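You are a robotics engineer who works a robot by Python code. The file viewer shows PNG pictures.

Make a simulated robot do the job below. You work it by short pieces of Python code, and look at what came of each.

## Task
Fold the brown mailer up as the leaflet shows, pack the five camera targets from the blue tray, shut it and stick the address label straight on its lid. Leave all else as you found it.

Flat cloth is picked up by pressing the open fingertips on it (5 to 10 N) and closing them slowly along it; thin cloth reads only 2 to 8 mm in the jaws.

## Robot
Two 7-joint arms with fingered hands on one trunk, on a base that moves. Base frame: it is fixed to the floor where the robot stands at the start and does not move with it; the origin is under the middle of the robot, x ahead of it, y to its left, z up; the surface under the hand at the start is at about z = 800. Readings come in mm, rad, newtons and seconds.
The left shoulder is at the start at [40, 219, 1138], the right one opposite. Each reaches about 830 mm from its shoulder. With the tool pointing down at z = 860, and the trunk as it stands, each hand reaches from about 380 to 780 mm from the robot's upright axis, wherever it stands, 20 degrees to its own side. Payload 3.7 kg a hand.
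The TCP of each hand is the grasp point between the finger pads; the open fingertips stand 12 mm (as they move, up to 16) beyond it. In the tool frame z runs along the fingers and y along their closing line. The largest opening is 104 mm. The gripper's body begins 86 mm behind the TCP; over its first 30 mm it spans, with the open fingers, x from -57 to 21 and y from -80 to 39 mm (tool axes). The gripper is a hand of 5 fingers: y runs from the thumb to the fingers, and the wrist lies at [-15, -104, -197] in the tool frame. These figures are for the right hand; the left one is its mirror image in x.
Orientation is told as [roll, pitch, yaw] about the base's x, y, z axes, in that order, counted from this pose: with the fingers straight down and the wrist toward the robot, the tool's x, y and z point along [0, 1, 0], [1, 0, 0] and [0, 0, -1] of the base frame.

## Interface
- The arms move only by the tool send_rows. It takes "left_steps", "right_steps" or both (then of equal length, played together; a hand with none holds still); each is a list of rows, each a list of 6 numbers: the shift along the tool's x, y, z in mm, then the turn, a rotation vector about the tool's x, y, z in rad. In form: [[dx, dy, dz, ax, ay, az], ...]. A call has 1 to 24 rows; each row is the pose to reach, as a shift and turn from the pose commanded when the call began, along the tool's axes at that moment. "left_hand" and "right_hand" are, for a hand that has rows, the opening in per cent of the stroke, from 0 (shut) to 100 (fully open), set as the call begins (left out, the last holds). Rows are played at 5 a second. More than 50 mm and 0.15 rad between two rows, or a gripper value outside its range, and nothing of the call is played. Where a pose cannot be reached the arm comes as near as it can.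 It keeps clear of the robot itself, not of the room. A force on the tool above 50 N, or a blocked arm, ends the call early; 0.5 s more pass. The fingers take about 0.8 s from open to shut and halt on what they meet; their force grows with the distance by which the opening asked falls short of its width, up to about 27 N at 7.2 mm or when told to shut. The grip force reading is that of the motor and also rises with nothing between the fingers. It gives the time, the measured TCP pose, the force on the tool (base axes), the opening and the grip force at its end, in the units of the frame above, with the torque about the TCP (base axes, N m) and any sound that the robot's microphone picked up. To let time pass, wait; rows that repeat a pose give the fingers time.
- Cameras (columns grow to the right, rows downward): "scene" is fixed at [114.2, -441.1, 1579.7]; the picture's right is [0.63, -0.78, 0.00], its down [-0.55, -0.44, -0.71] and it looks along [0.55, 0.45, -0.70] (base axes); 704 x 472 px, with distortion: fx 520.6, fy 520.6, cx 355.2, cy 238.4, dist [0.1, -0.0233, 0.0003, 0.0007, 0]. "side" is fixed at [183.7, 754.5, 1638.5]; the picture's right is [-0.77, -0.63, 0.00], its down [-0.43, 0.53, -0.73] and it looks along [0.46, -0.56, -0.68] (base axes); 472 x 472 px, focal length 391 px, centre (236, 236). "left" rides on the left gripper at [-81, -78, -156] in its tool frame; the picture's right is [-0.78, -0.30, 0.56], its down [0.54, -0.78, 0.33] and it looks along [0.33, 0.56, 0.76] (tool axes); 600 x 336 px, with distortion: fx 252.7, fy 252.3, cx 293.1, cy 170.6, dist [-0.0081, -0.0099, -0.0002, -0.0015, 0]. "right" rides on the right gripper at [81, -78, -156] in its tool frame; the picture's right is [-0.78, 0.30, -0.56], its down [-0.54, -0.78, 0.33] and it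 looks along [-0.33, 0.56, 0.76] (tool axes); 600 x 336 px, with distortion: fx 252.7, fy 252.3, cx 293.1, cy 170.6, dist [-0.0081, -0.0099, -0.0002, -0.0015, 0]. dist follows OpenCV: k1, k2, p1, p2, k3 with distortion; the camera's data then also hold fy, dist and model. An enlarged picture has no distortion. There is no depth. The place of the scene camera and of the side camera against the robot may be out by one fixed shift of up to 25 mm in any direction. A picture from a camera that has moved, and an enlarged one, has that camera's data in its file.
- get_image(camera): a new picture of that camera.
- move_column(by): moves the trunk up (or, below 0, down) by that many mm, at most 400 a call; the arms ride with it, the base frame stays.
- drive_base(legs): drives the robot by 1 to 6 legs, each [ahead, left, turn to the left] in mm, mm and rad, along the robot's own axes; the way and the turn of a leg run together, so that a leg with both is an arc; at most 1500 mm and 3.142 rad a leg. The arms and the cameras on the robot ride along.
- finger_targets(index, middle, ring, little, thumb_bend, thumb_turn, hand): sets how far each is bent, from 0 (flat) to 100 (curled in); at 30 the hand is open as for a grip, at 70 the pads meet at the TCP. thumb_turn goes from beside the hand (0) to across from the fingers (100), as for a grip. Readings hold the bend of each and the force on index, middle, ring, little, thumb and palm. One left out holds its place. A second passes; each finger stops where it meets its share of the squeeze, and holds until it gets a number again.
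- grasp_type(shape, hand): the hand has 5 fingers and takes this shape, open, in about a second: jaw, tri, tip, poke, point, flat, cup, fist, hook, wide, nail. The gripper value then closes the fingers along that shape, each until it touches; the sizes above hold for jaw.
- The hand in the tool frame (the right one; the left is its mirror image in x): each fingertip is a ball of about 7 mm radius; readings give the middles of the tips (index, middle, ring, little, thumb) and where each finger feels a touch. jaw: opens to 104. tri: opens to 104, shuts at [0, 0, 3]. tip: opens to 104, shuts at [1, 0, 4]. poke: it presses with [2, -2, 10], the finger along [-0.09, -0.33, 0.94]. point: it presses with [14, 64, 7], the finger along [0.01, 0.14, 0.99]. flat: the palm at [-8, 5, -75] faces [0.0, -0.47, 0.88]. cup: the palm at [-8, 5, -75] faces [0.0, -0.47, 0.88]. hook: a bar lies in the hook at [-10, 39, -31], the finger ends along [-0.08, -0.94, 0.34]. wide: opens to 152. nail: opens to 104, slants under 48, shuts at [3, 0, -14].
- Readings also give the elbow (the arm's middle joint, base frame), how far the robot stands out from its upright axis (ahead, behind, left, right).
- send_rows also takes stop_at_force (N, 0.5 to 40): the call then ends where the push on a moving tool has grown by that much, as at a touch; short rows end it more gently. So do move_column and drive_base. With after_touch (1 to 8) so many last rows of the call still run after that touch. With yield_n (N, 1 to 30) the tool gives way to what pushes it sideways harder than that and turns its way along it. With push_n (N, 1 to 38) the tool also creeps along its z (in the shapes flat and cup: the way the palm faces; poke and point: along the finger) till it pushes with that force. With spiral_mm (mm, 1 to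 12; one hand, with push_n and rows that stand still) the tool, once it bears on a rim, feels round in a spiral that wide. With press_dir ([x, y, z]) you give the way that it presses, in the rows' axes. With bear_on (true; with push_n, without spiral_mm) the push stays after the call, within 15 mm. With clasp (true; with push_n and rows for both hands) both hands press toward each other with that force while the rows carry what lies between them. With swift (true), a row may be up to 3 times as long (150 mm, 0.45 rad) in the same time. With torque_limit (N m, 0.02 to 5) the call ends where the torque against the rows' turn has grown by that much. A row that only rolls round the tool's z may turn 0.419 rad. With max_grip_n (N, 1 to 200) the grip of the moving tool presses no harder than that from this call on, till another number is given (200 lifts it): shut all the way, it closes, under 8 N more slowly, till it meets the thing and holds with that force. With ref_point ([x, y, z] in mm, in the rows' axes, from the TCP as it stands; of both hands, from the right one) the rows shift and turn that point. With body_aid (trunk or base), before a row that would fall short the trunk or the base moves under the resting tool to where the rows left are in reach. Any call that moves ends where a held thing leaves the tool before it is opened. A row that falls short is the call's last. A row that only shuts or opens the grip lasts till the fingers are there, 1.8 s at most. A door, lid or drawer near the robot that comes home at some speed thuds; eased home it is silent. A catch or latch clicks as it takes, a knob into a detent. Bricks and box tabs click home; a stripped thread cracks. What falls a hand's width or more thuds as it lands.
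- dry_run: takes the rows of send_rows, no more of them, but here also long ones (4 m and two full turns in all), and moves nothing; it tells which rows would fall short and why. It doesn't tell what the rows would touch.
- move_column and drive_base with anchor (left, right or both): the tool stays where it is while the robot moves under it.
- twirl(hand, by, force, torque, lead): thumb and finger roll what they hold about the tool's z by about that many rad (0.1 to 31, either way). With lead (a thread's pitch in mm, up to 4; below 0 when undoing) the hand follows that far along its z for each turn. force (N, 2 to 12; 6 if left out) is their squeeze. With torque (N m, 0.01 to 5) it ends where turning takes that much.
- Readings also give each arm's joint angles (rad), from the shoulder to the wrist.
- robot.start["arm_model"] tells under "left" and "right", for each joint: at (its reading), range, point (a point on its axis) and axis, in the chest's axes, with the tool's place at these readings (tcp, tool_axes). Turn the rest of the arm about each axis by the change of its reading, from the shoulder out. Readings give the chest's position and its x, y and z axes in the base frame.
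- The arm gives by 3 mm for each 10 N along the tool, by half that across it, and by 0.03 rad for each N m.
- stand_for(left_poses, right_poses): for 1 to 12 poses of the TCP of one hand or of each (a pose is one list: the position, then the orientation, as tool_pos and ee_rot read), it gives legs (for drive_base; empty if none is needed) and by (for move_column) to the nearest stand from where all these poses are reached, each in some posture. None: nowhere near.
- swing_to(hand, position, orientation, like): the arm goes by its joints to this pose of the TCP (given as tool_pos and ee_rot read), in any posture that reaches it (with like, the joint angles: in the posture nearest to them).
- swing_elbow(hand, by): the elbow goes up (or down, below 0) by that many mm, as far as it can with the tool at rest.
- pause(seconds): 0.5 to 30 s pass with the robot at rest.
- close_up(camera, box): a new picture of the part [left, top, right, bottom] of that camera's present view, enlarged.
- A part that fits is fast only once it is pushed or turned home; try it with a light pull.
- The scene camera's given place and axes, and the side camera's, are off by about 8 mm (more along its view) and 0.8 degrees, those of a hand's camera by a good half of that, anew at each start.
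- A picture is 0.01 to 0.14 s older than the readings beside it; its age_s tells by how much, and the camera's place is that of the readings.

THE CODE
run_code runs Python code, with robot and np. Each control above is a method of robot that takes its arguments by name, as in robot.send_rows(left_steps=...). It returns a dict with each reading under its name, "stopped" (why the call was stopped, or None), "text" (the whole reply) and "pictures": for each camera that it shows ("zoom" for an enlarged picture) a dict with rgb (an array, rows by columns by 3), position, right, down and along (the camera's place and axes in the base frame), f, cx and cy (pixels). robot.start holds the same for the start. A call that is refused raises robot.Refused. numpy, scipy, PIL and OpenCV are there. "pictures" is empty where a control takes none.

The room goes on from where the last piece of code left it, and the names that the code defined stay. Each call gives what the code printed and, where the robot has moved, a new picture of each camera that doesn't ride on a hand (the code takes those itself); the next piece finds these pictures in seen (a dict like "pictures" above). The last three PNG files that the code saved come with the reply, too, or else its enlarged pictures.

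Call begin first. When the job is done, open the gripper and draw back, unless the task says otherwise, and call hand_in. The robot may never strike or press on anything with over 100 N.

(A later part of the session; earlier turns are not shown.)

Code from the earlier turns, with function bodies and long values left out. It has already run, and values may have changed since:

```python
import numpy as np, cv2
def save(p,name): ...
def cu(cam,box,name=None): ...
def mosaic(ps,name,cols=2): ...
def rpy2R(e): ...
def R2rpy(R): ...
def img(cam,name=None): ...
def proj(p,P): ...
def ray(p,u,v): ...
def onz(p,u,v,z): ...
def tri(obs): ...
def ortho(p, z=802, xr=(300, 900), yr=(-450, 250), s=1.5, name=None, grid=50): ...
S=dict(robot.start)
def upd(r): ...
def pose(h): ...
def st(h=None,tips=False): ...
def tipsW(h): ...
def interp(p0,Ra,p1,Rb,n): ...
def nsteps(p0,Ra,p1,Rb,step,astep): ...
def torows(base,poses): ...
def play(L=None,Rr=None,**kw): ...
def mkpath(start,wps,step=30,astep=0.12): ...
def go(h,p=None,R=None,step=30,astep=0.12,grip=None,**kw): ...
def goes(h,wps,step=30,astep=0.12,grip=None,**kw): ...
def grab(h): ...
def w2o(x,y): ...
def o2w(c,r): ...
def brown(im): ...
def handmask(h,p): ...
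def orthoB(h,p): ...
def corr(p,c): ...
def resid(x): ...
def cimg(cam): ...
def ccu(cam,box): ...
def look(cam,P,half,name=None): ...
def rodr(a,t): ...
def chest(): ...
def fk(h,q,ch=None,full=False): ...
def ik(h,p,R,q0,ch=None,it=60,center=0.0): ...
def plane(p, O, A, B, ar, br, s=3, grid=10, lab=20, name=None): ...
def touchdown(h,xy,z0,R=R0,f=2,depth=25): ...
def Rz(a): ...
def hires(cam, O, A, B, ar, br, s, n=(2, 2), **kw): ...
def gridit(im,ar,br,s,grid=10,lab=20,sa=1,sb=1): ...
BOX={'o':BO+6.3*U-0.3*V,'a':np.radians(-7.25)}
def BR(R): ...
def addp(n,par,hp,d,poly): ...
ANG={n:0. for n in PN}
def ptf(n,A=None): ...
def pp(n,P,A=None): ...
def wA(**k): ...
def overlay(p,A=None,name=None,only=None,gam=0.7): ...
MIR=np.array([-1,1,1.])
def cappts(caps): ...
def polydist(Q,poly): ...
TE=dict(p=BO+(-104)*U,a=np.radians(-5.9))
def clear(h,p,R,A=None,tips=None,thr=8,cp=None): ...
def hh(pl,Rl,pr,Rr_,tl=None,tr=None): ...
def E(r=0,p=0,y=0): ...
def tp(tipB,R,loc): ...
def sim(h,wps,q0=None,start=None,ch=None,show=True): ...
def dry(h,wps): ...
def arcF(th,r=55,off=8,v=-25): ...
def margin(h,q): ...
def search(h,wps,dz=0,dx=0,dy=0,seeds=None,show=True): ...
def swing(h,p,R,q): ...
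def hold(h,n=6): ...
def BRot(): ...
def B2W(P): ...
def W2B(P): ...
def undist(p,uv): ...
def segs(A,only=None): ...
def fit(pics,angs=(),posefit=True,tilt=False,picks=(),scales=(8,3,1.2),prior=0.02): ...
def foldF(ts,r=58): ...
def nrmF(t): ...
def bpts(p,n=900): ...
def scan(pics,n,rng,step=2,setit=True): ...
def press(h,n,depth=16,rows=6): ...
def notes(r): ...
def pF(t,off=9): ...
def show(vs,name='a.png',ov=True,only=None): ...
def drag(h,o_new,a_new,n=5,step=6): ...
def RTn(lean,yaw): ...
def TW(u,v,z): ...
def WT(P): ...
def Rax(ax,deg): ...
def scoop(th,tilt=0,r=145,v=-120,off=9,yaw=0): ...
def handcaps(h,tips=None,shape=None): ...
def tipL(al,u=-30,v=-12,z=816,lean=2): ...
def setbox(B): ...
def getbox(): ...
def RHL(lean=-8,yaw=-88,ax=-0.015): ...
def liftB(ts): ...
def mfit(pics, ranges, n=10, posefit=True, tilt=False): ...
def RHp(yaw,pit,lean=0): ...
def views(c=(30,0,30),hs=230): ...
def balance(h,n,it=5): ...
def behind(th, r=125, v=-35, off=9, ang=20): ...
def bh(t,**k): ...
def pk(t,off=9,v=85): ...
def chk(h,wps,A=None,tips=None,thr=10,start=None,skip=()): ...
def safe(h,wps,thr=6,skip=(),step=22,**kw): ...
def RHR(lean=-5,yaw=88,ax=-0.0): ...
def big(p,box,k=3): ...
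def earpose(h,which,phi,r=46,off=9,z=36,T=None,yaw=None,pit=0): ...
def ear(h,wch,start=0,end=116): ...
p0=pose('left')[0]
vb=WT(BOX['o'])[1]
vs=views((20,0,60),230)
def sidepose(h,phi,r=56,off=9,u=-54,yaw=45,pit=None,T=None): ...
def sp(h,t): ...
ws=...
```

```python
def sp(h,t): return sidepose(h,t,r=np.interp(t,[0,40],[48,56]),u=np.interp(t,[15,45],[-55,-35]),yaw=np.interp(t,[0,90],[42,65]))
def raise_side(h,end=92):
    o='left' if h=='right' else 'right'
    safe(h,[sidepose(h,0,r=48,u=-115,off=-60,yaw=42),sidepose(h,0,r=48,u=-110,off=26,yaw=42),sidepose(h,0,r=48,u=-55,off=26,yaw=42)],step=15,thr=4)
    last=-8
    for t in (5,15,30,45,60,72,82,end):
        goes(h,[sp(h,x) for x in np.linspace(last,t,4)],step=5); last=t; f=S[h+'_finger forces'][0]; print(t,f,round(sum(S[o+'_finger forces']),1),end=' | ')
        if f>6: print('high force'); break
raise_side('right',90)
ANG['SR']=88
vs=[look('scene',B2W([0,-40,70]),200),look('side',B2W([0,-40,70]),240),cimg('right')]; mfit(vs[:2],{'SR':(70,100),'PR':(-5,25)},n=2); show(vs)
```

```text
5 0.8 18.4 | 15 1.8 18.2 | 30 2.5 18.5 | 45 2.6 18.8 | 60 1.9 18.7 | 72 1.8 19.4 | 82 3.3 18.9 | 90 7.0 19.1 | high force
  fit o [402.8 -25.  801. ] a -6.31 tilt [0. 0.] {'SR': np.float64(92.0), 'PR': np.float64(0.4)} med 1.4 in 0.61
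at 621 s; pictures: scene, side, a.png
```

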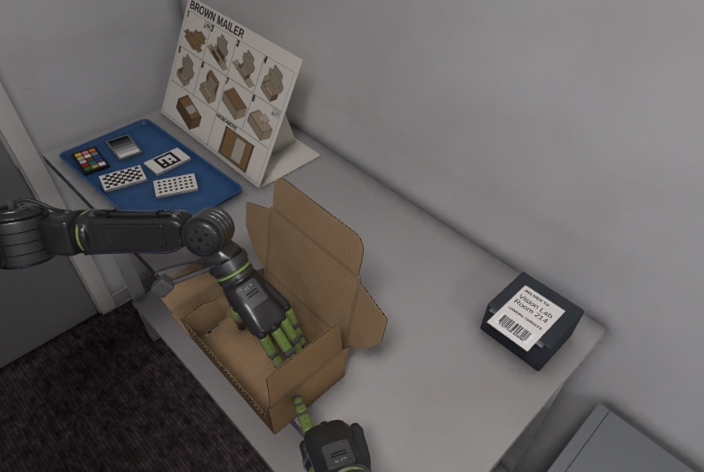

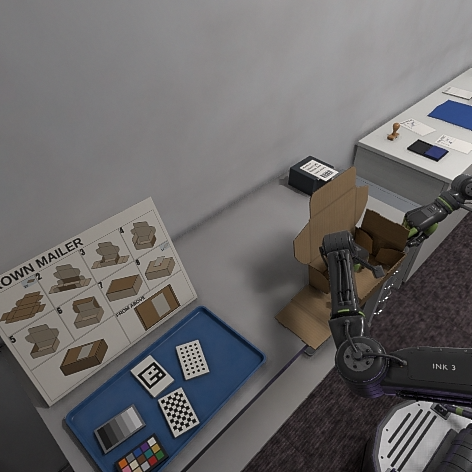

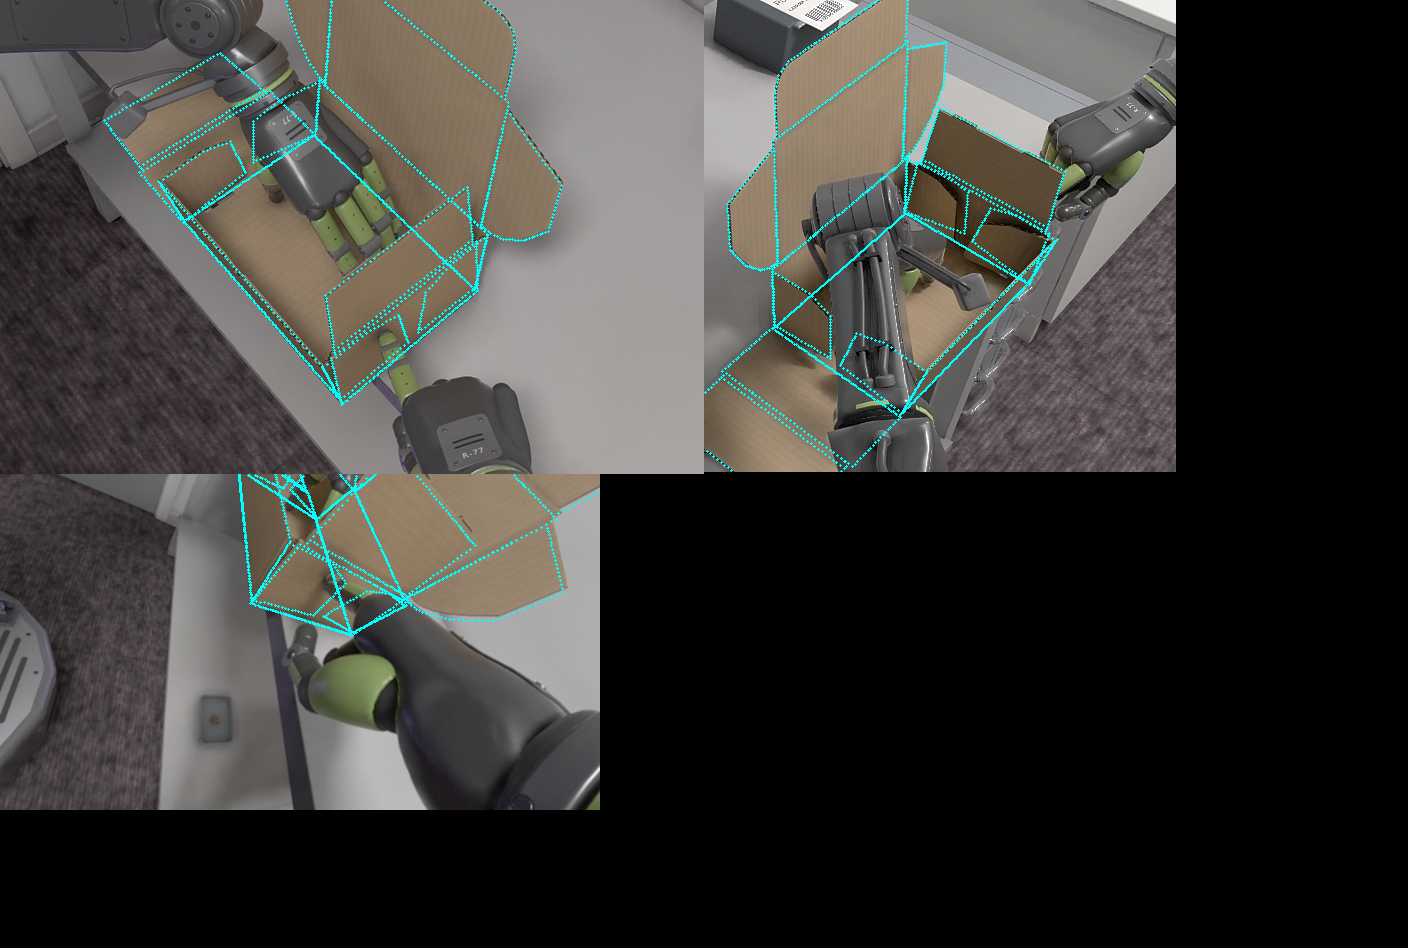

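```python
goes('right',[sp('right',t) for t in (82,72,62,52)],step=6)
go('right',pose('right')[0]+BR(np.eye(3))@[-25,-45,0],None,step=12)
vs=views((0,0,60),230); ANG['SR']=60; mfit(vs,{'SR':(45,80),'F':(72,90),'B':(70,90)},n=2)
p0=pose('left')[0]; go('left',p0+[0,0,12],None,step=5); go('left',p0+[0,0,115],None,step=20)
safe('left',[(B2W([-20,270,130]),E(0,-10,-70))])
upd(robot.grasp_type(shape='point',hand='left')); upd(robot.finger_targets(index=3,hand='left'))
safe('right',[(pose('right')[0]+BR(np.eye(3))@[0,-20,165],E(0,-10,75)),(B2W([-15,-150,185]),RHR(-2))])
upd(robot.grasp_type(shape='jaw',hand='right'))
safe('right',[(B2W([0,-15,170]),RHR(-2)),(B2W([3,-15,24]),RHR(-2,ax=-0.01))],skip=('base','table'),step=18)
press('right',10); balance('right',10); upd(robot.send_rows(right_steps=[[0]*6]*5,push_n=18)); st('right')
ws=[sidepose('left',0,r=48,u=-115,off=-60,yaw=42),sidepose('left',0,r=48,u=-110,off=26,yaw=42),sidepose('left',0,r=48,u=-55,off=26,yaw=42)]+[sp('left',t) for t in (0,30,60,90)]
print(dry('left',ws)); sim('left',ws); print(chk('left',ws[:3]))
```

```text
fit o [403.2 -24.8 801. ] a -6.25 tilt [0. 0.] {'SR': np.float64(64.0), 'F': np.float64(82.4), 'B': np.float64(79.2)} med 1.31 in 0.63
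  STOPPED stopped in row 8 (right hand): the force on the tool changed by as much as was asked; the commanded pose now lies on the row's line, as far along as the tool got

right pos [404.4 -38.5 813.6] rpy [-0.042 -0.027  1.437] F [-0.9 -2.4 10.6] w 96.9 ff [0.0, 9.1, 0.1, 0.0, 1.1, 0.1] jaw
  balanced [0.0, 5.1, 0.0, 0.0, 6.1, 0.0] [-0.2, -3.0, 10.6]
right pos [403.4 -39.1 811.5] rpy [-0.044 -0.025  1.435] F [-1.1 -2.9 18.8] w 94.9 ff [0.0, 8.9, 0.0, 0.0, 9.5, 0.0] jaw
every row is in reach
    [-0.71  0.95  0.16  2.15  2.23 -0.32 -1.49] 0.0 0.0 elbow [-102.  498.  957.]
    [-0.53  0.6   0.11  1.87  2.01 -0.61 -1.58] 0.0 0.0 elbow [-122.  420.  872.]
    [-0.32  0.58  0.05  1.75  1.89 -0.65 -1.46] 0.0 0.0 elbow [-74. 408. 850.]
    [-0.33  0.6   0.07  1.81  1.85 -0.65 -1.38] 0.0 0.0 elbow [-76. 412. 853.]
    [-0.21  0.76  0.04  1.84  1.77 -0.78 -1.15] 0.0 0.0 elbow [-33. 447. 879.]
    [ 0.03  0.91 -0.11  1.86  1.66 -0.93 -0.89] 0.0 0.0 elbow [ 25. 470. 912.]
    [ 0.37  0.94 -0.34  1.87  1.54 -1.17 -0.71] 0.0 0.0 elbow [ 85. 466. 935.]
{'table': 8, 'hands': 127}
at 654 s; pictures: scene, side, a.png
```

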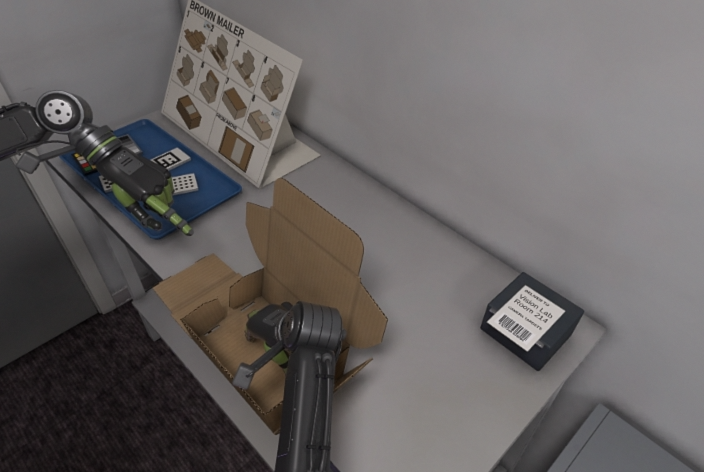

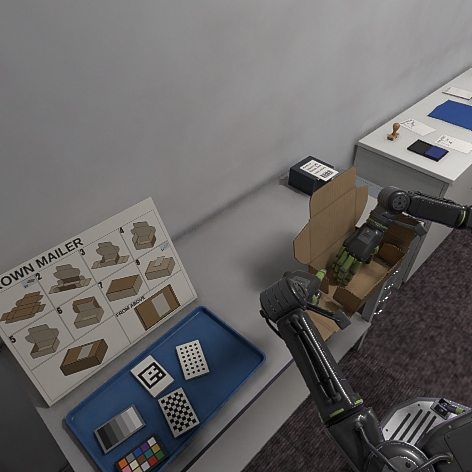

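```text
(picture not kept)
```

```python
raise_side('left',88)
vs=views((0,0,60),220); ANG['SL']=90; mfit(vs,{'SL':(75,100)},n=1); a=overlay(vs[0])
goes('left',[sp('left',t) for t in (82,72,62,52)],step=6)
go('left',pose('left')[0]+BR(np.eye(3))@[-25,50,20],None,step=12)
vs=views((0,0,60),220); ANG['SL']=60; mfit(vs,{'SL':(45,80),'F':(72,90),'B':(70,90),'FEL':(70,100),'BEL':(70,100)},n=2); mosaic([a,overlay(vs[0])],'a.png')
```

```text
5 0.7 17.8 | 15 1.6 17.8 | 30 1.8 17.7 | 45 1.9 18.1 | 60 1.7 18.0 | 72 2.1 17.5 | 82 1.1 17.8 | 88 8.4 18.7 | high force
  fit o [402.1 -25.7 801. ] a -5.33 tilt [0. 0.] {'SL': np.float64(91.3)} med 1.21 in 0.67
  fit o [402.1 -25.5 801. ] a -5.34 tilt [0. 0.] {'SL': np.float64(63.3), 'F': np.float64(84.0), 'B': np.float64(79.2), 'FEL': np.float64(86.9), 'BEL': np.float64(84.7)} med 1.26 in 0.63
at 685 s; pictures: scene, side, a.png
```

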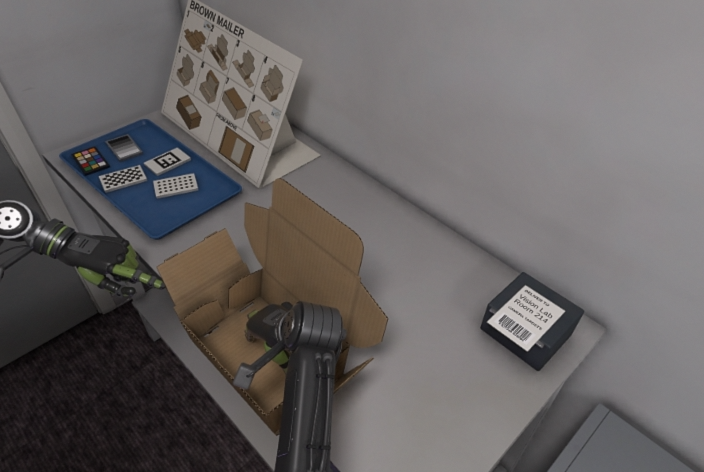

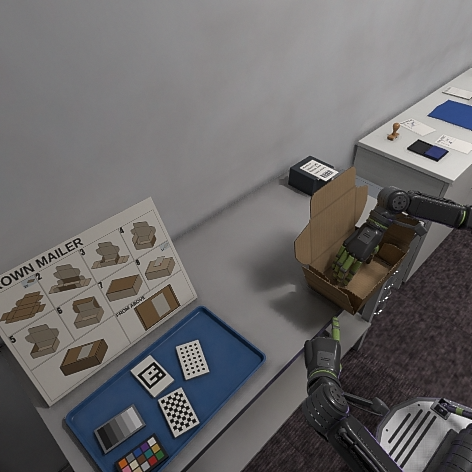

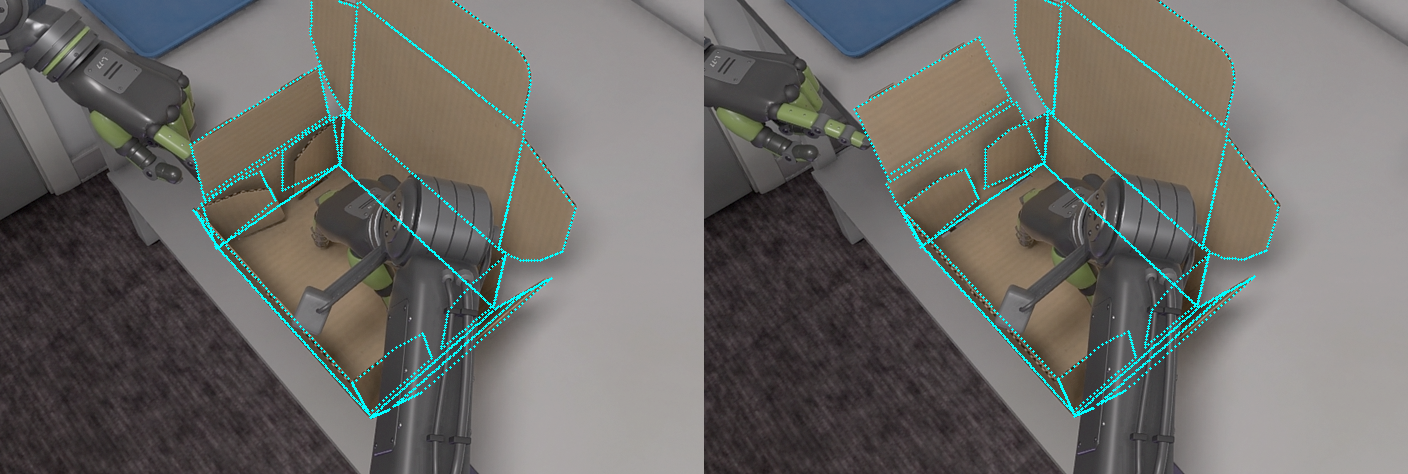

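```python
def rollpose(h,th,pre=0,back=0,u0=-12,tw=-9.0):
    s=1 if h=='left' else -1; t=np.radians(th); d=np.array([np.sin(t),np.cos(t)]); n=np.array([-np.cos(t),np.sin(t)])
    if th<=90: Fp=np.array([0,74.])+np.interp(th,[0,90],[57,47.5])*d+(8.5+back)*n
    else: Fp=np.array([6.5,74.])+np.interp(th,[90,180],[41,39])*d+(8.5+back)*n
    if pre: a=np.radians(pre); Fp=np.array([[np.cos(a),-np.sin(a)],[np.sin(a),np.cos(a)]])@Fp
    Tp=np.array([tw,37.]); e=(Fp-Tp) if th>90 else np.array([47.5,82.5])-Tp
    g=np.linalg.norm(e)/2; pit=-np.arctan2(e[1],e[0]); y=e/np.linalg.norm(e); z=np.array([y[1],-y[0]])
    c=Fp-g*y-3.3*z; R=E(0,np.degrees(pit),-s*90)
    return B2W([u0,s*(114.8-c[0]),c[1]]),R,float((g-7.5)/0.52)
def jawtips(h,op):
    g=7.5+0.52*op; T=np.array([[6,g,3.5],[-11.4,g,4],[-27.6,g+.5,0],[-42.6,g+1,-11-0.08*op],[0.2,-g,2.7]]); return T*MIR if h=='left' else T
def rollA(k,th,pre=0): return wA(**{'S'+k:90-pre,'P'+k:min(th,90),'I'+k:max(0,th-90)})
p0=pose('right')[0]; go('right',p0+[0,0,10],None,step=5,grip=72)
safe('right',[(B2W([3,-38,23]),RHR(-2,ax=-0.01))],skip=('base','table'),thr=3,step=8)
press('right',10); balance('right',10); upd(robot.send_rows(right_steps=[[0]*6]*5,push_n=20)); st('right')
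print(W2B(tipsW('right')).round())
ws=[]
for th,pre in [(0,27),(0,0),(30,0),(60,0),(90,0),(120,0),(150,0),(180,0)]:
    p,R,op=rollpose('left',th,pre); ws.append((p,R)); T=jawtips('left',op)
    print(th,pre,round(op),{k:v for k,v in clear('left',p,R,rollA('L',th,pre),T,thr=4).items()},hh(p,R,*pose('right'),T)[0],{k:v for k,v in clear('right',*pose('right'),rollA('L',th,pre),thr=10).items() if k[:2]=='IL'})
sim('left',ws);
```

```text
STOPPED stopped in row 2 (right hand): the held thing left the tool; the commanded pose is now the measured one
  off by 25.5
  STOPPED stopped in row 3 (right hand): the force on the tool changed by as much as was asked; the commanded pose now lies on the row's line, as far along as the tool got

right pos [405.9 -40.3 813.1] rpy [-0.037 -0.012  1.434] F [ 0.2 -0.8 10.4] w 73.7 ff [0.0, 1.5, 0.0, 0.0, 8.6, 0.0] jaw
  balanced [0.1, 4.1, 0.1, 0.0, 6.8, 0.0] [-0.3, 0.0, 12.2]
right pos [406.1 -39.9 812.9] rpy [-0.045 -0.008  1.432] F [-1.7 -0.7 20.3] w 73.2 ff [3.8, 3.2, 0.1, 0.0, 12.9, 0.0] jaw
[[  1.  31.   8.]
 [ 19.  30.   9.]
 [ 35.  30.  13.]
 [ 50.  31.  28.]
 [  4. -60.   9.]]
0 27 55 {'IL:i2': -4, 'IL:i3': -3, 'IL:l2': 2, 'IL:l3': 1, 'IL:m2': -7, 'IL:m3': -6, 'IL:r2': -6, 'IL:r3': -5} 141 {}
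0 0 55 {'IL:i2': 2, 'IL:i3': 0, 'IL:m2': -1, 'IL:m3': 0, 'IL:r2': 1, 'IL:r3': 2} 95 {}
30 0 55 {'IL:i3': 0, 'IL:m3': 0, 'IL:r3': 3} 68 {}
60 0 55 {'IL:i3': 0, 'IL:m3': 0, 'IL:r3': 4} 42 {}
90 0 55 {'FEL:t3': 0, 'SL:t3': 1, 'IL:i3': 0, 'IL:m3': 0, 'IL:r3': 3} 26 {'IL:i1': 3, 'IL:l1': -2, 'IL:l2': 0, 'IL:m1': -1, 'IL:r1': 2}
120 0 43 {'FEL:t3': 0, 'SL:t3': 1, 'IL:i3': 0, 'IL:m3': 0, 'IL:r3': 3} 19 {'IL:i1': 4, 'IL:i2': 3, 'IL:l2': 2, 'IL:l3': 3, 'IL:m1': -1, 'IL:m2': -3, 'IL:r1': 5, 'IL:r2': 1, 'IL:r3': 9}
150 0 27 {'FEL:t3': -1, 'SL:t3': 1, 'IL:i3': 0, 'IL:m3': 0, 'IL:r3': 2} 18 {}
180 0 9 {'FEL:t3': -1, 'SL:t3': 0, 'IL:i3': 0, 'IL:l3': 3, 'IL:m3': 0, 'IL:r3': 1} 23 {}
    [ 0.66  0.69 -0.24  1.23  2.04 -1.64 -1.33] 0.0 0.0 elbow [157. 401. 924.]
    [ 0.67  0.64 -0.29  1.38  2.01 -1.51 -1.21] 0.0 0.0 elbow [163. 387. 917.]
    [ 0.66  0.6  -0.32  1.41  1.98 -1.46 -1.18] 0.0 0.0 elbow [164. 376. 910.]
    [ 0.64  0.56 -0.35  1.41  1.94 -1.42 -1.21] 0.0 0.0 elbow [162. 366. 901.]
    [ 0.61  0.54 -0.36  1.38  1.93 -1.4  -1.26] 0.0 0.0 elbow [158. 359. 893.]
    [ 0.72  0.59 -0.51  1.47  1.76 -1.39 -1.1 ] 0.0 0.0 elbow [175. 369. 916.]
    [ 0.85  0.62 -0.69  1.52  1.61 -1.41 -0.94] 0.0 0.0 elbow [195. 372. 944.]
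    [ 0.99  0.62 -0.88  1.54  1.49 -1.47 -0.81] 0.0 0.0 elbow [216. 367. 973.]
at 694 s; pictures: scene, side
```

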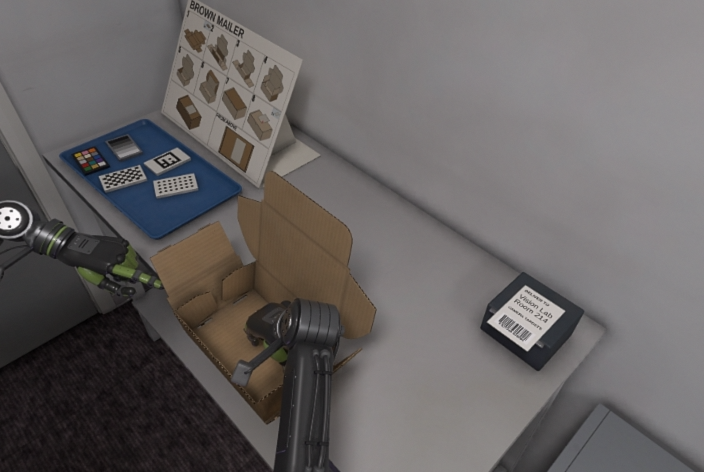

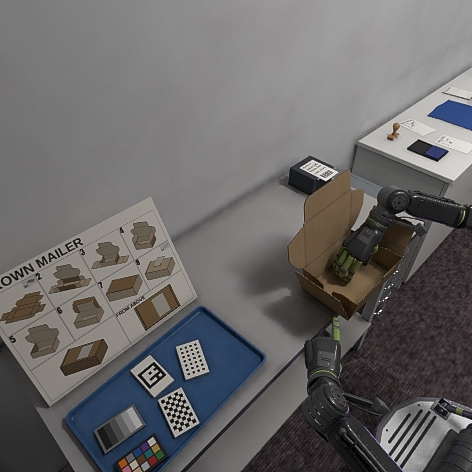

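```python
p0=pose('right')[0]; go('right',p0+[0,0,14],None,step=5); st('right')
vs=views((0,0,60),220); fit(vs,[]); mfit(vs,{'SL':(50,80),'SR':(50,80),'F':(72,90),'B':(70,90)},n=1); print(WT(BOX['o'])); show(vs)
```

```text
right pos [404.5 -40.4 816.6] rpy [-0.036 -0.003  1.434] F [-0.3 -0.1  0.6] w 70.7 ff [0.1, 0.0, 0.0, 0.0, 0.1, 0.0] jaw
  fit o [405.3  -2.1 801. ] a -5.81 tilt [0. 0.] {} med 1.31 in 0.64
  fit o [405.3  -2.1 801. ] a -5.8 tilt [0. 0.] {'SL': np.float64(62.8), 'SR': np.float64(63.7), 'F': np.float64(83.8), 'B': np.float64(79.1)} med 1.29 in 0.64
[ 3.87964674e+01 -4.61623010e-01  8.01000000e+02]
at 695 s; pictures: scene, side, a.png
```

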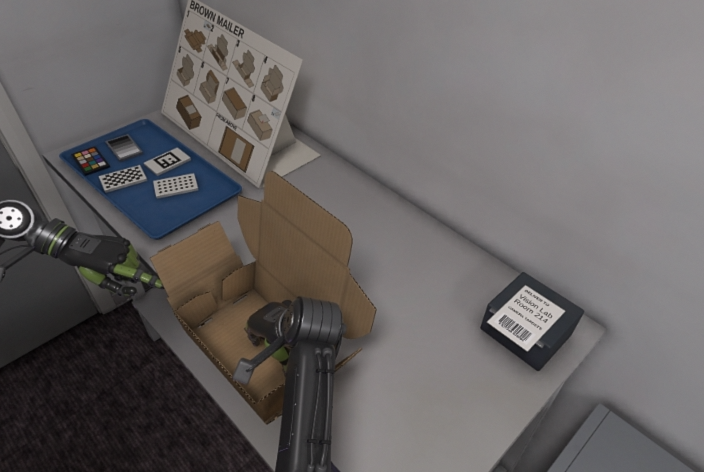

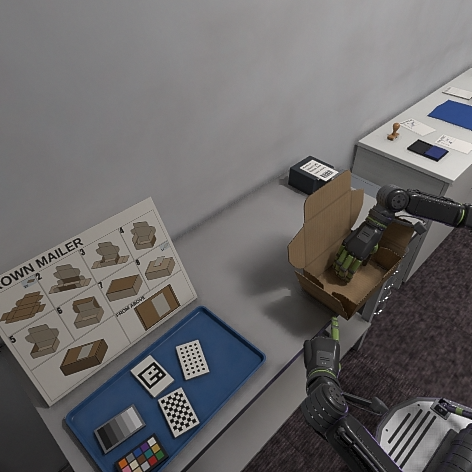

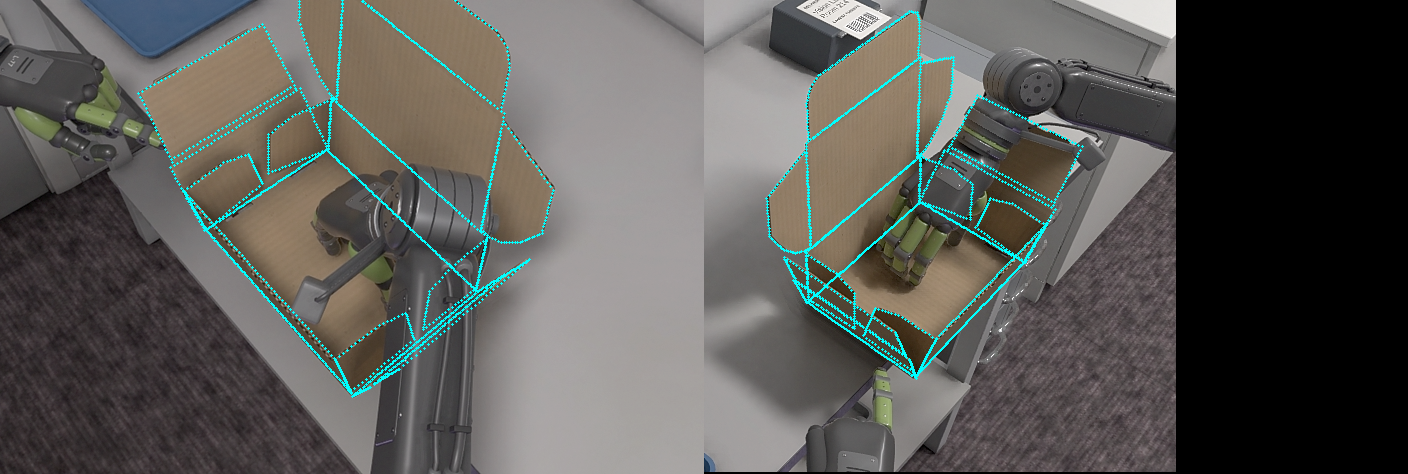

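```python
def unpress(h,up=10):
    p0,R=pose(h); go(h,p0+[0,0,10],None,step=5); go(h,p0+[0,0,up],R,step=15)
go('right',B2W([3,-40,20]),RHR(-1,ax=-0.0),step=5)
press('right',10); balance('right',10); upd(robot.send_rows(right_steps=[[0]*6]*5,push_n=20)); st('right')
go('left',pose('left')[0]+BR(np.eye(3))@[-20,50,30],None,step=15)
p,R,op=rollpose('left',0,27,back=45)
safe('left',[(p+BR(np.eye(3))@[-20,45,10],R)])
upd(robot.grasp_type(shape='jaw',hand='left')); go('left',grip=op,max_grip_n=12); upd(robot.pause(seconds=0.5)); print(S['left_fingertips'])
safe('left',[(p,R),rollpose('left',0,27,back=18)[:2]],step=10,thr=3)
def rstep(h,th,pre=0,grip=False,step=4,**k):
    p,R,op=rollpose(h,th,pre,**k); o='left' if h=='right' else 'right'
    r=go(h,p,R,step=step,astep=0.04,grip=op if grip else None)
    print(th,pre,'ff',S[h+'_finger forces'][:5],'F',S[h+'_wrist_force'],'w',S[h+'_grip_width'],'hold',round(sum(S[o+'_finger forces']),1),notes(r)); return max(S[h+'_finger forces'])
for pre in (27,18,9,2): rstep('left',0,pre)
for th in (10,20,30,45):
    if rstep('left',th)>7: break
vs=[look('scene',B2W([0,70,70]),120),cimg('left')]; ANG.update(rollA('L',45)); show(vs,only=['SL','PL','IL','F','B'])
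```

```text
STOPPED stopped in row 6 (right hand): the force on the tool changed by as much as was asked; the commanded pose now lies on the row's line, as far along as the tool got

right pos [404.6 -41.9 815. ] rpy [-0.022 -0.003  1.432] F [-1.6 -1.2 12.1] w 76.7 ff [0.0, 5.9, 0.0, 0.0, 5.6, 0.1] jaw
  balanced [0.0, 5.9, 0.0, 0.0, 5.6, 0.1] [-1.6, -1.2, 12.1]
right pos [404.7 -42.2 814.5] rpy [-0.029 -0.011  1.43 ] F [-1.1 -2.9 20.9] w 71.7 ff [0.0, 9.4, 0.0, 0.0, 11.7, 0.1] jaw
[[-5.6, 35.8, 4.2], [11.7, 36.2, 4.2], [26.9, 37.6, 0.0], [43.0, 37.7, -12.1], [0.0, -35.8, 3.1]]
0 27 ff [0.0, 0.1, 0.0, 0.0, 0.1] F [-0.1, 0.7, -0.2] w 57.4 hold 21.2 
0 18 ff [0.1, 0.1, 0.1, 0.1, 0.1] F [-0.4, -0.2, -0.5] w 57.4 hold 21.1 
0 9 ff [0.0, 0.3, 0.1, 0.0, 0.0] F [0.5, -0.3, -0.2] w 57.4 hold 21.2 
0 2 ff [0.1, 0.5, 0.0, 0.0, 0.0] F [0.5, 0.5, -0.1] w 57.4 hold 20.4 
10 0 ff [0.8, 0.1, 0.0, 0.1, 0.0] F [-1.0, 1.6, 0.2] w 56.7 hold 20.5 
20 0 ff [1.8, 0.1, 0.0, 0.0, 0.0] F [0.2, 1.1, 0.4] w 56.9 hold 20.7 
30 0 ff [2.1, 0.0, 0.1, 0.1, 0.0] F [-0.2, 2.4, 0.9] w 57.2 hold 20.8 
45 0 ff [2.4, 0.1, 0.1, 0.0, 0.0] F [0.2, 1.7, 1.4] w 57.8 hold 20.6
at 721 s; pictures: scene, side, a.png
```

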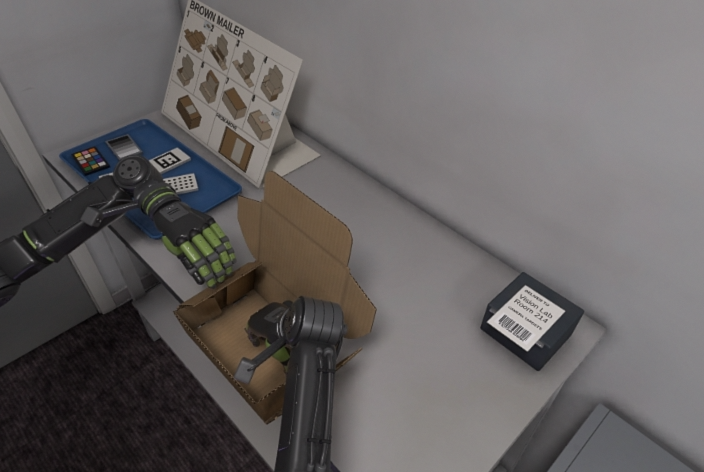

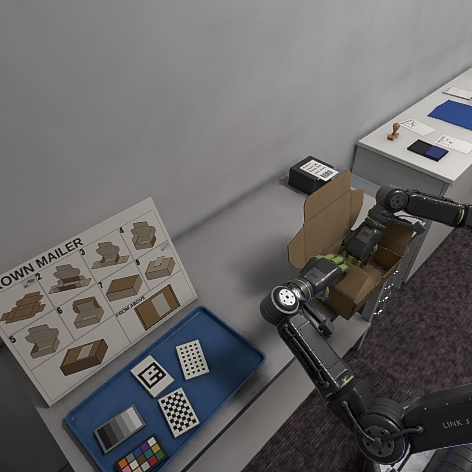

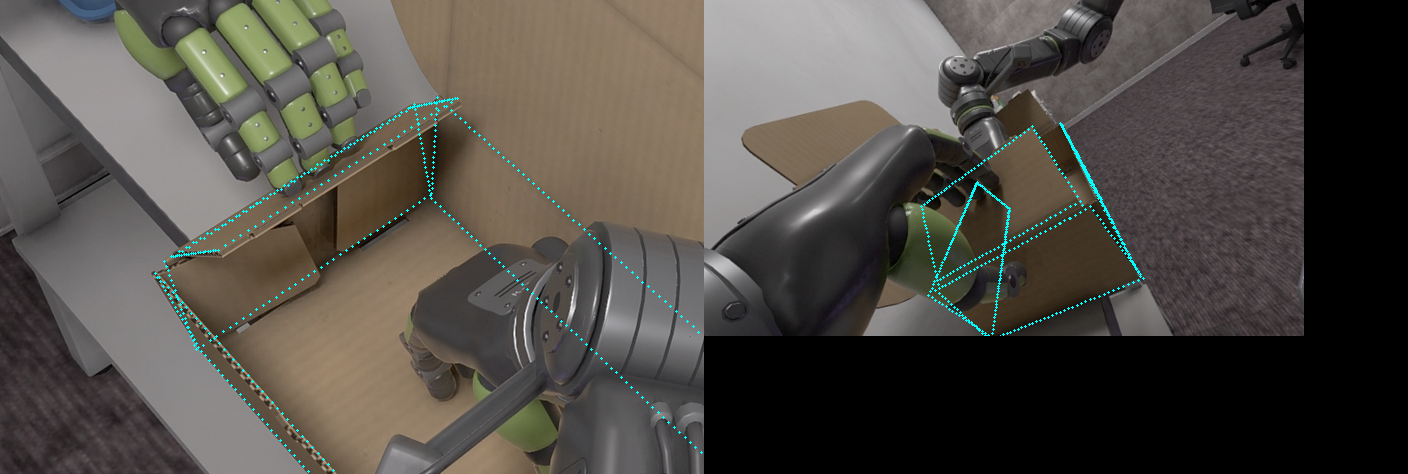

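```python
ok=True
for th in (58,70,80,90):
    if rstep('left',th)>8: ok=False; break
a=look('scene',B2W([0,70,50]),120)
if ok:
    for th in (102,114,126):
        if rstep('left',th,grip=True,step=3)>8: break
vs=[look('scene',B2W([0,70,50]),120),cimg('left')]; ANG.update(rollA('L',th)); mosaic([a]+[overlay(v,only=['SL','PL','IL']) for v in vs],'a.png')
```

```text
58 0 ff [0.0, 2.5, 0.0, 0.1, 0.1] F [-0.5, 1.2, 1.2] w 57.1 hold 21.1 
70 0 ff [0.0, 2.3, 0.0, 0.0, 0.0] F [1.1, 1.9, 2.0] w 57.5 hold 20.1 
80 0 ff [0.2, 1.5, 0.0, 0.0, 0.1] F [0.2, 0.7, 2.4] w 57.9 hold 20.7 
90 0 ff [0.5, 2.6, 0.0, 0.1, 0.1] F [-1.2, -0.6, 3.1] w 57.3 hold 20.6 
102 0 ff [2.2, 1.5, 0.4, 0.0, 3.2] F [0.9, 1.6, 2.8] w 49.1 hold 20.5 
114 0 ff [1.4, 0.7, 0.0, 0.1, 0.9] F [2.0, -0.1, 1.9] w 44.4 hold 20.3 
126 0 ff [2.6, 1.1, 0.2, 0.0, 2.8] F [0.2, 0.5, 3.2] w 41.2 hold 19.4
at 728 s; pictures: scene, side, a.png
```

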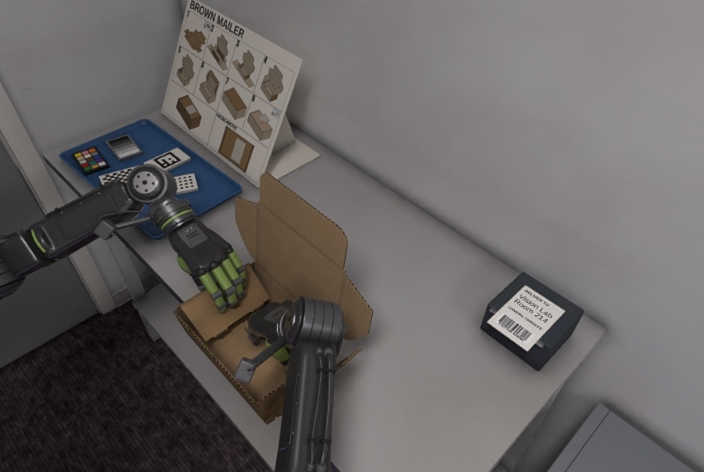

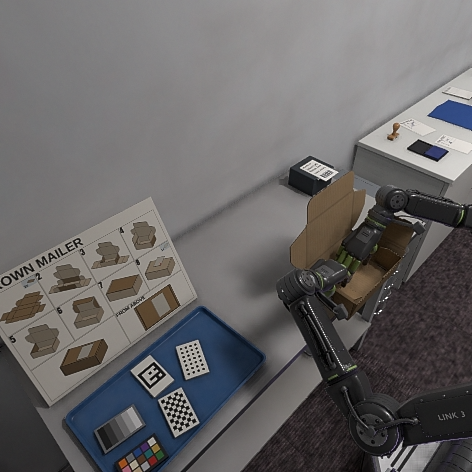

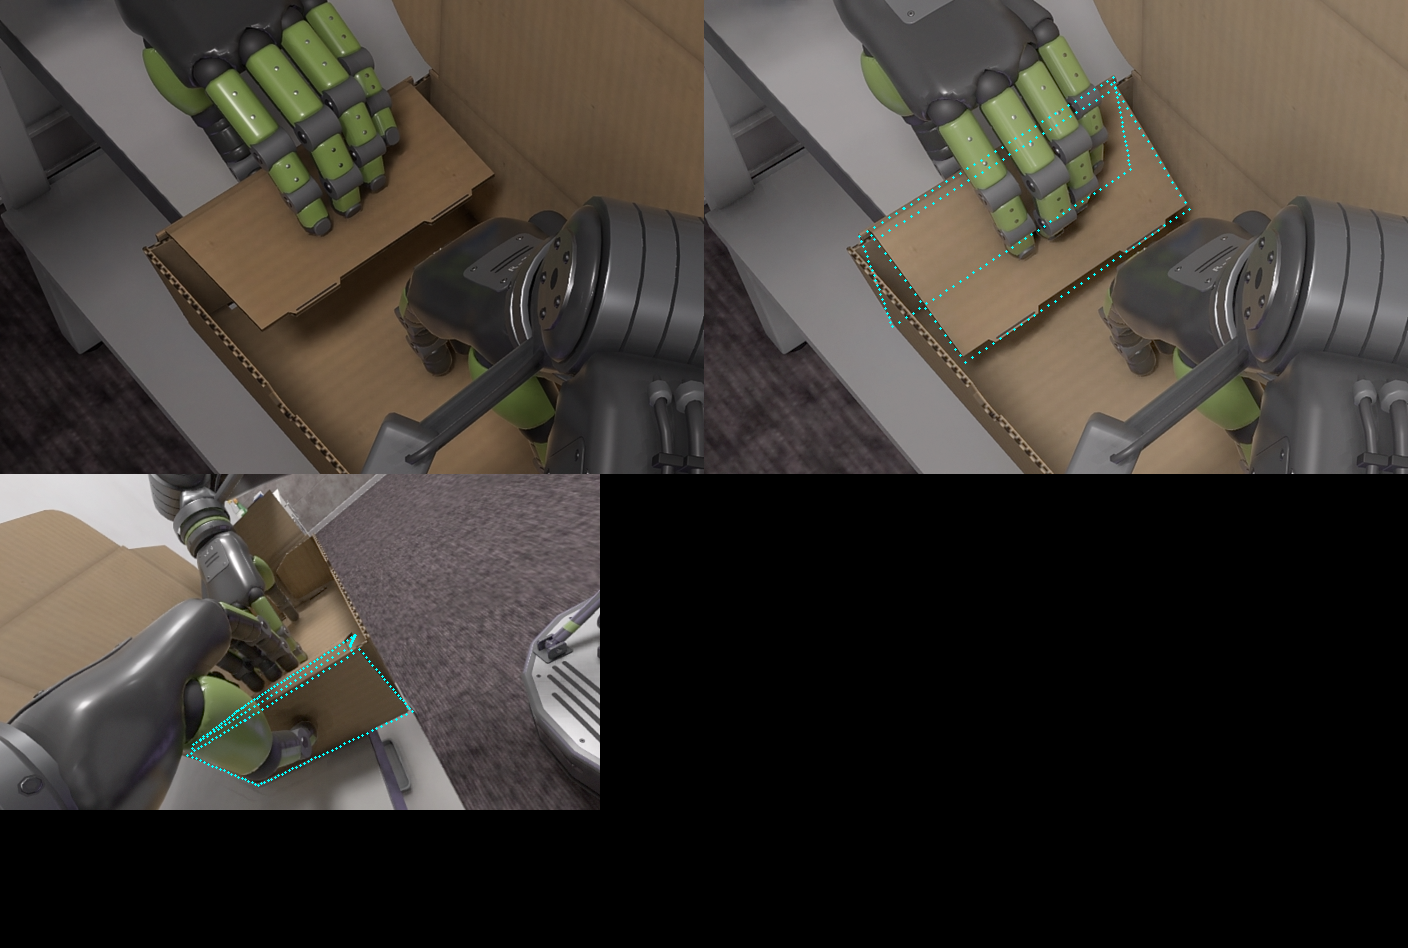

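```python
for th in (138,150,161,171,180):
    if rstep('left',th,grip=True,step=3)>11: break
r=upd(robot.pause(seconds=0.6)); print(notes(r),S['left_grip_width'],S['left_finger forces'],W2B(tipsW('left')).round(1))
vs=[look('scene',B2W([0,90,30]),100),cimg('left')]; ANG.update(rollA('L',th)); mosaic([overlay(vs[0],only=[]) if 0 else vs[0],overlay(vs[0],only=['SL','PL','IL'])],'a.png')
```

```text
138 0 ff [3.3, 1.3, 0.1, 0.0, 2.7] F [2.4, 1.6, 6.2] w 35.1 hold 20.2 
150 0 ff [4.4, 2.0, 1.3, 0.0, 1.4] F [-0.4, -1.5, 9.7] w 36.6 hold 19.7 
161 0 ff [5.1, 3.2, 2.6, 0.1, 0.2] F [-1.3, -6.0, 11.6] w 36.0 hold 19.4 
  STOPPED stopped in row 3 (left hand): the held thing left the tool; the commanded pose is now the measured one
171 0 ff [2.6, 1.3, 0.6, 0.0, 0.4] F [-1.5, -0.9, 3.8] w 35.5 hold 2.9 
180 0 ff [5.0, 3.5, 0.5, 0.0, 1.4] F [0.3, -4.1, 9.3] w 31.8 hold 3.0 
 31.8 [4.7, 3.5, 0.4, 0.1, 1.5, 0.1] [[-18.3  85.   36. ]
 [ -0.9  83.4  35.9]
 [ 14.8  84.9  40.4]
 [ 31.4  85.3  51.7]
 [-11.2 128.3  41.9]]
at 735 s; pictures: scene, side, a.png
```

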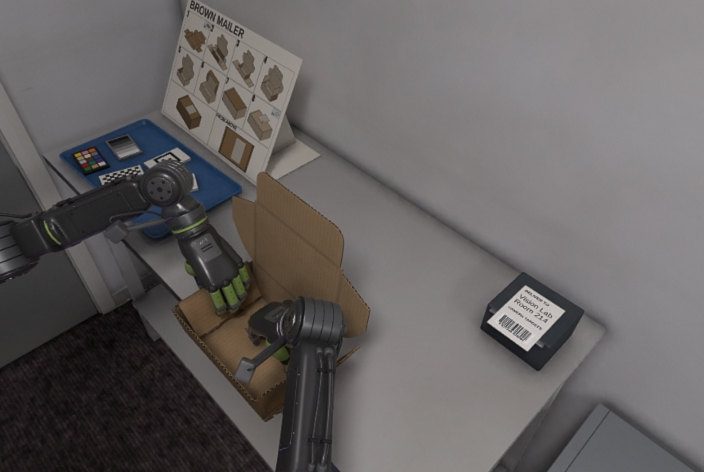

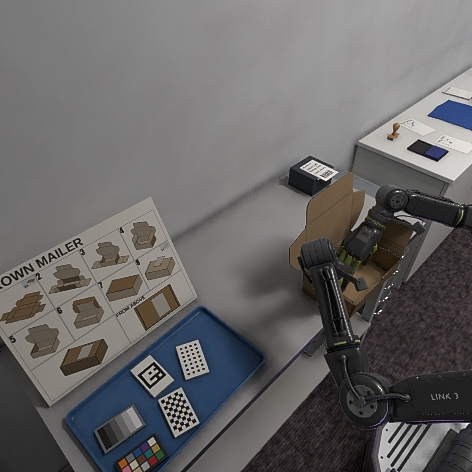

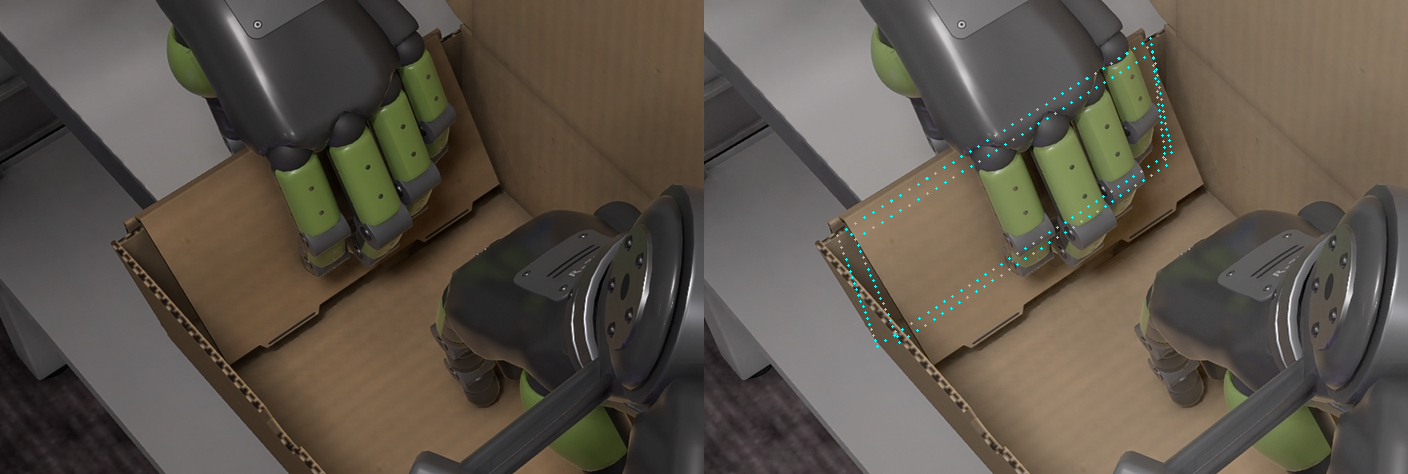

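```python
st(); print(S['left_grasp_force'],S.get('left_touch'))
def br(p,g=0.6): return {'rgb':np.clip(255*(np.asarray(p['rgb'])/255.)**g,0,255).astype(np.uint8)}
ps=[look('scene',B2W([-65,105,55]),40),look('scene',B2W([65,105,55]),40),look('left',B2W([-65,110,55]),45),look('right',B2W([-20,100,35]),60)]
mosaic([br(p) for p in ps],'a.png')
```

```text
left pos [404.3 106.4 842.7] rpy [ 1.000e-03  8.100e-02 -1.673e+00] F [-0.8 -4.6  9. ] w 31.8 ff [4.7, 3.5, 0.4, 0.1, 1.5, 0.1] jaw
right pos [406.9 -39.1 813.7] rpy [-0.03  -0.008  1.432] F [ 0.2 -0.8  2.8] w 75.7 ff [0.0, 1.8, 0.0, 0.0, 0.8, 0.0] jaw
5.4 [[-6.2, 20.4, 6.0], [12.7, 23.1, 10.2], [27.4, 18.1, 4.6], None, [0.7, -12.8, 1.8]]
at 735 s; pictures: a.png
```

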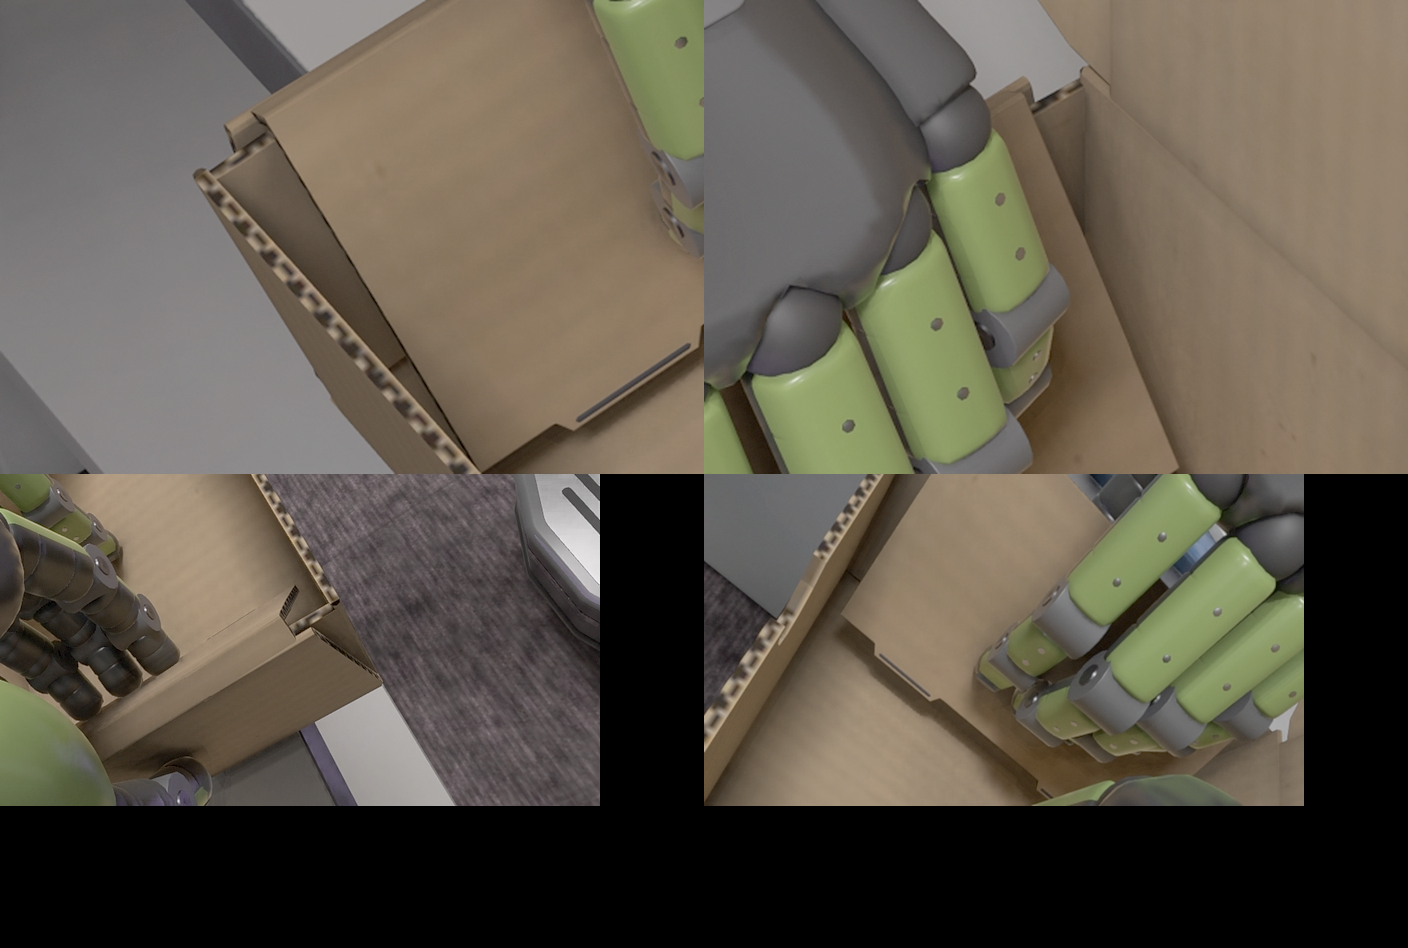

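```python
upd(robot.send_rows(right_steps=[[0]*6]*7,push_n=20)); st('right')
def rep(h): print('w',S[h+'_grip_width'],'ff',S[h+'_finger forces'][:5],'F',S[h+'_wrist_force'],'tips',W2B(tipsW(h))[[1,4]].round(1).tolist())
Rv=E(0,-3,-90)
go('left',B2W([-12,102,43]),Rv,step=2,astep=0.03); rep('left')
go('left',B2W([-12,100,42]),Rv,step=2); rep('left')
ps=[look('scene',B2W([-65,105,55]),40),look('scene',B2W([0,90,30]),100)]
mosaic([br(p) for p in ps],'a.png')
```

```text
right pos [407.9 -37.9 814.4] rpy [-0.036 -0.011  1.431] F [-1.7 -0.1 20.8] w 74.4 ff [3.6, 4.4, 0.0, 0.0, 11.7, 0.0] jaw
w 31.5 ff [2.9, 1.1, 0.6, 0.0, 7.7] F [2.8, 2.5, 2.3] tips [[-1.8, 85.3, 38.1], [-12.7, 126.2, 36.9]]
w 29.5 ff [2.3, 0.4, 0.0, 0.0, 13.1] F [0.3, 9.7, 3.9] tips [[-1.5, 83.2, 39.6], [-12.8, 124.3, 38.1]]
at 739 s; pictures: scene, side, a.png
```

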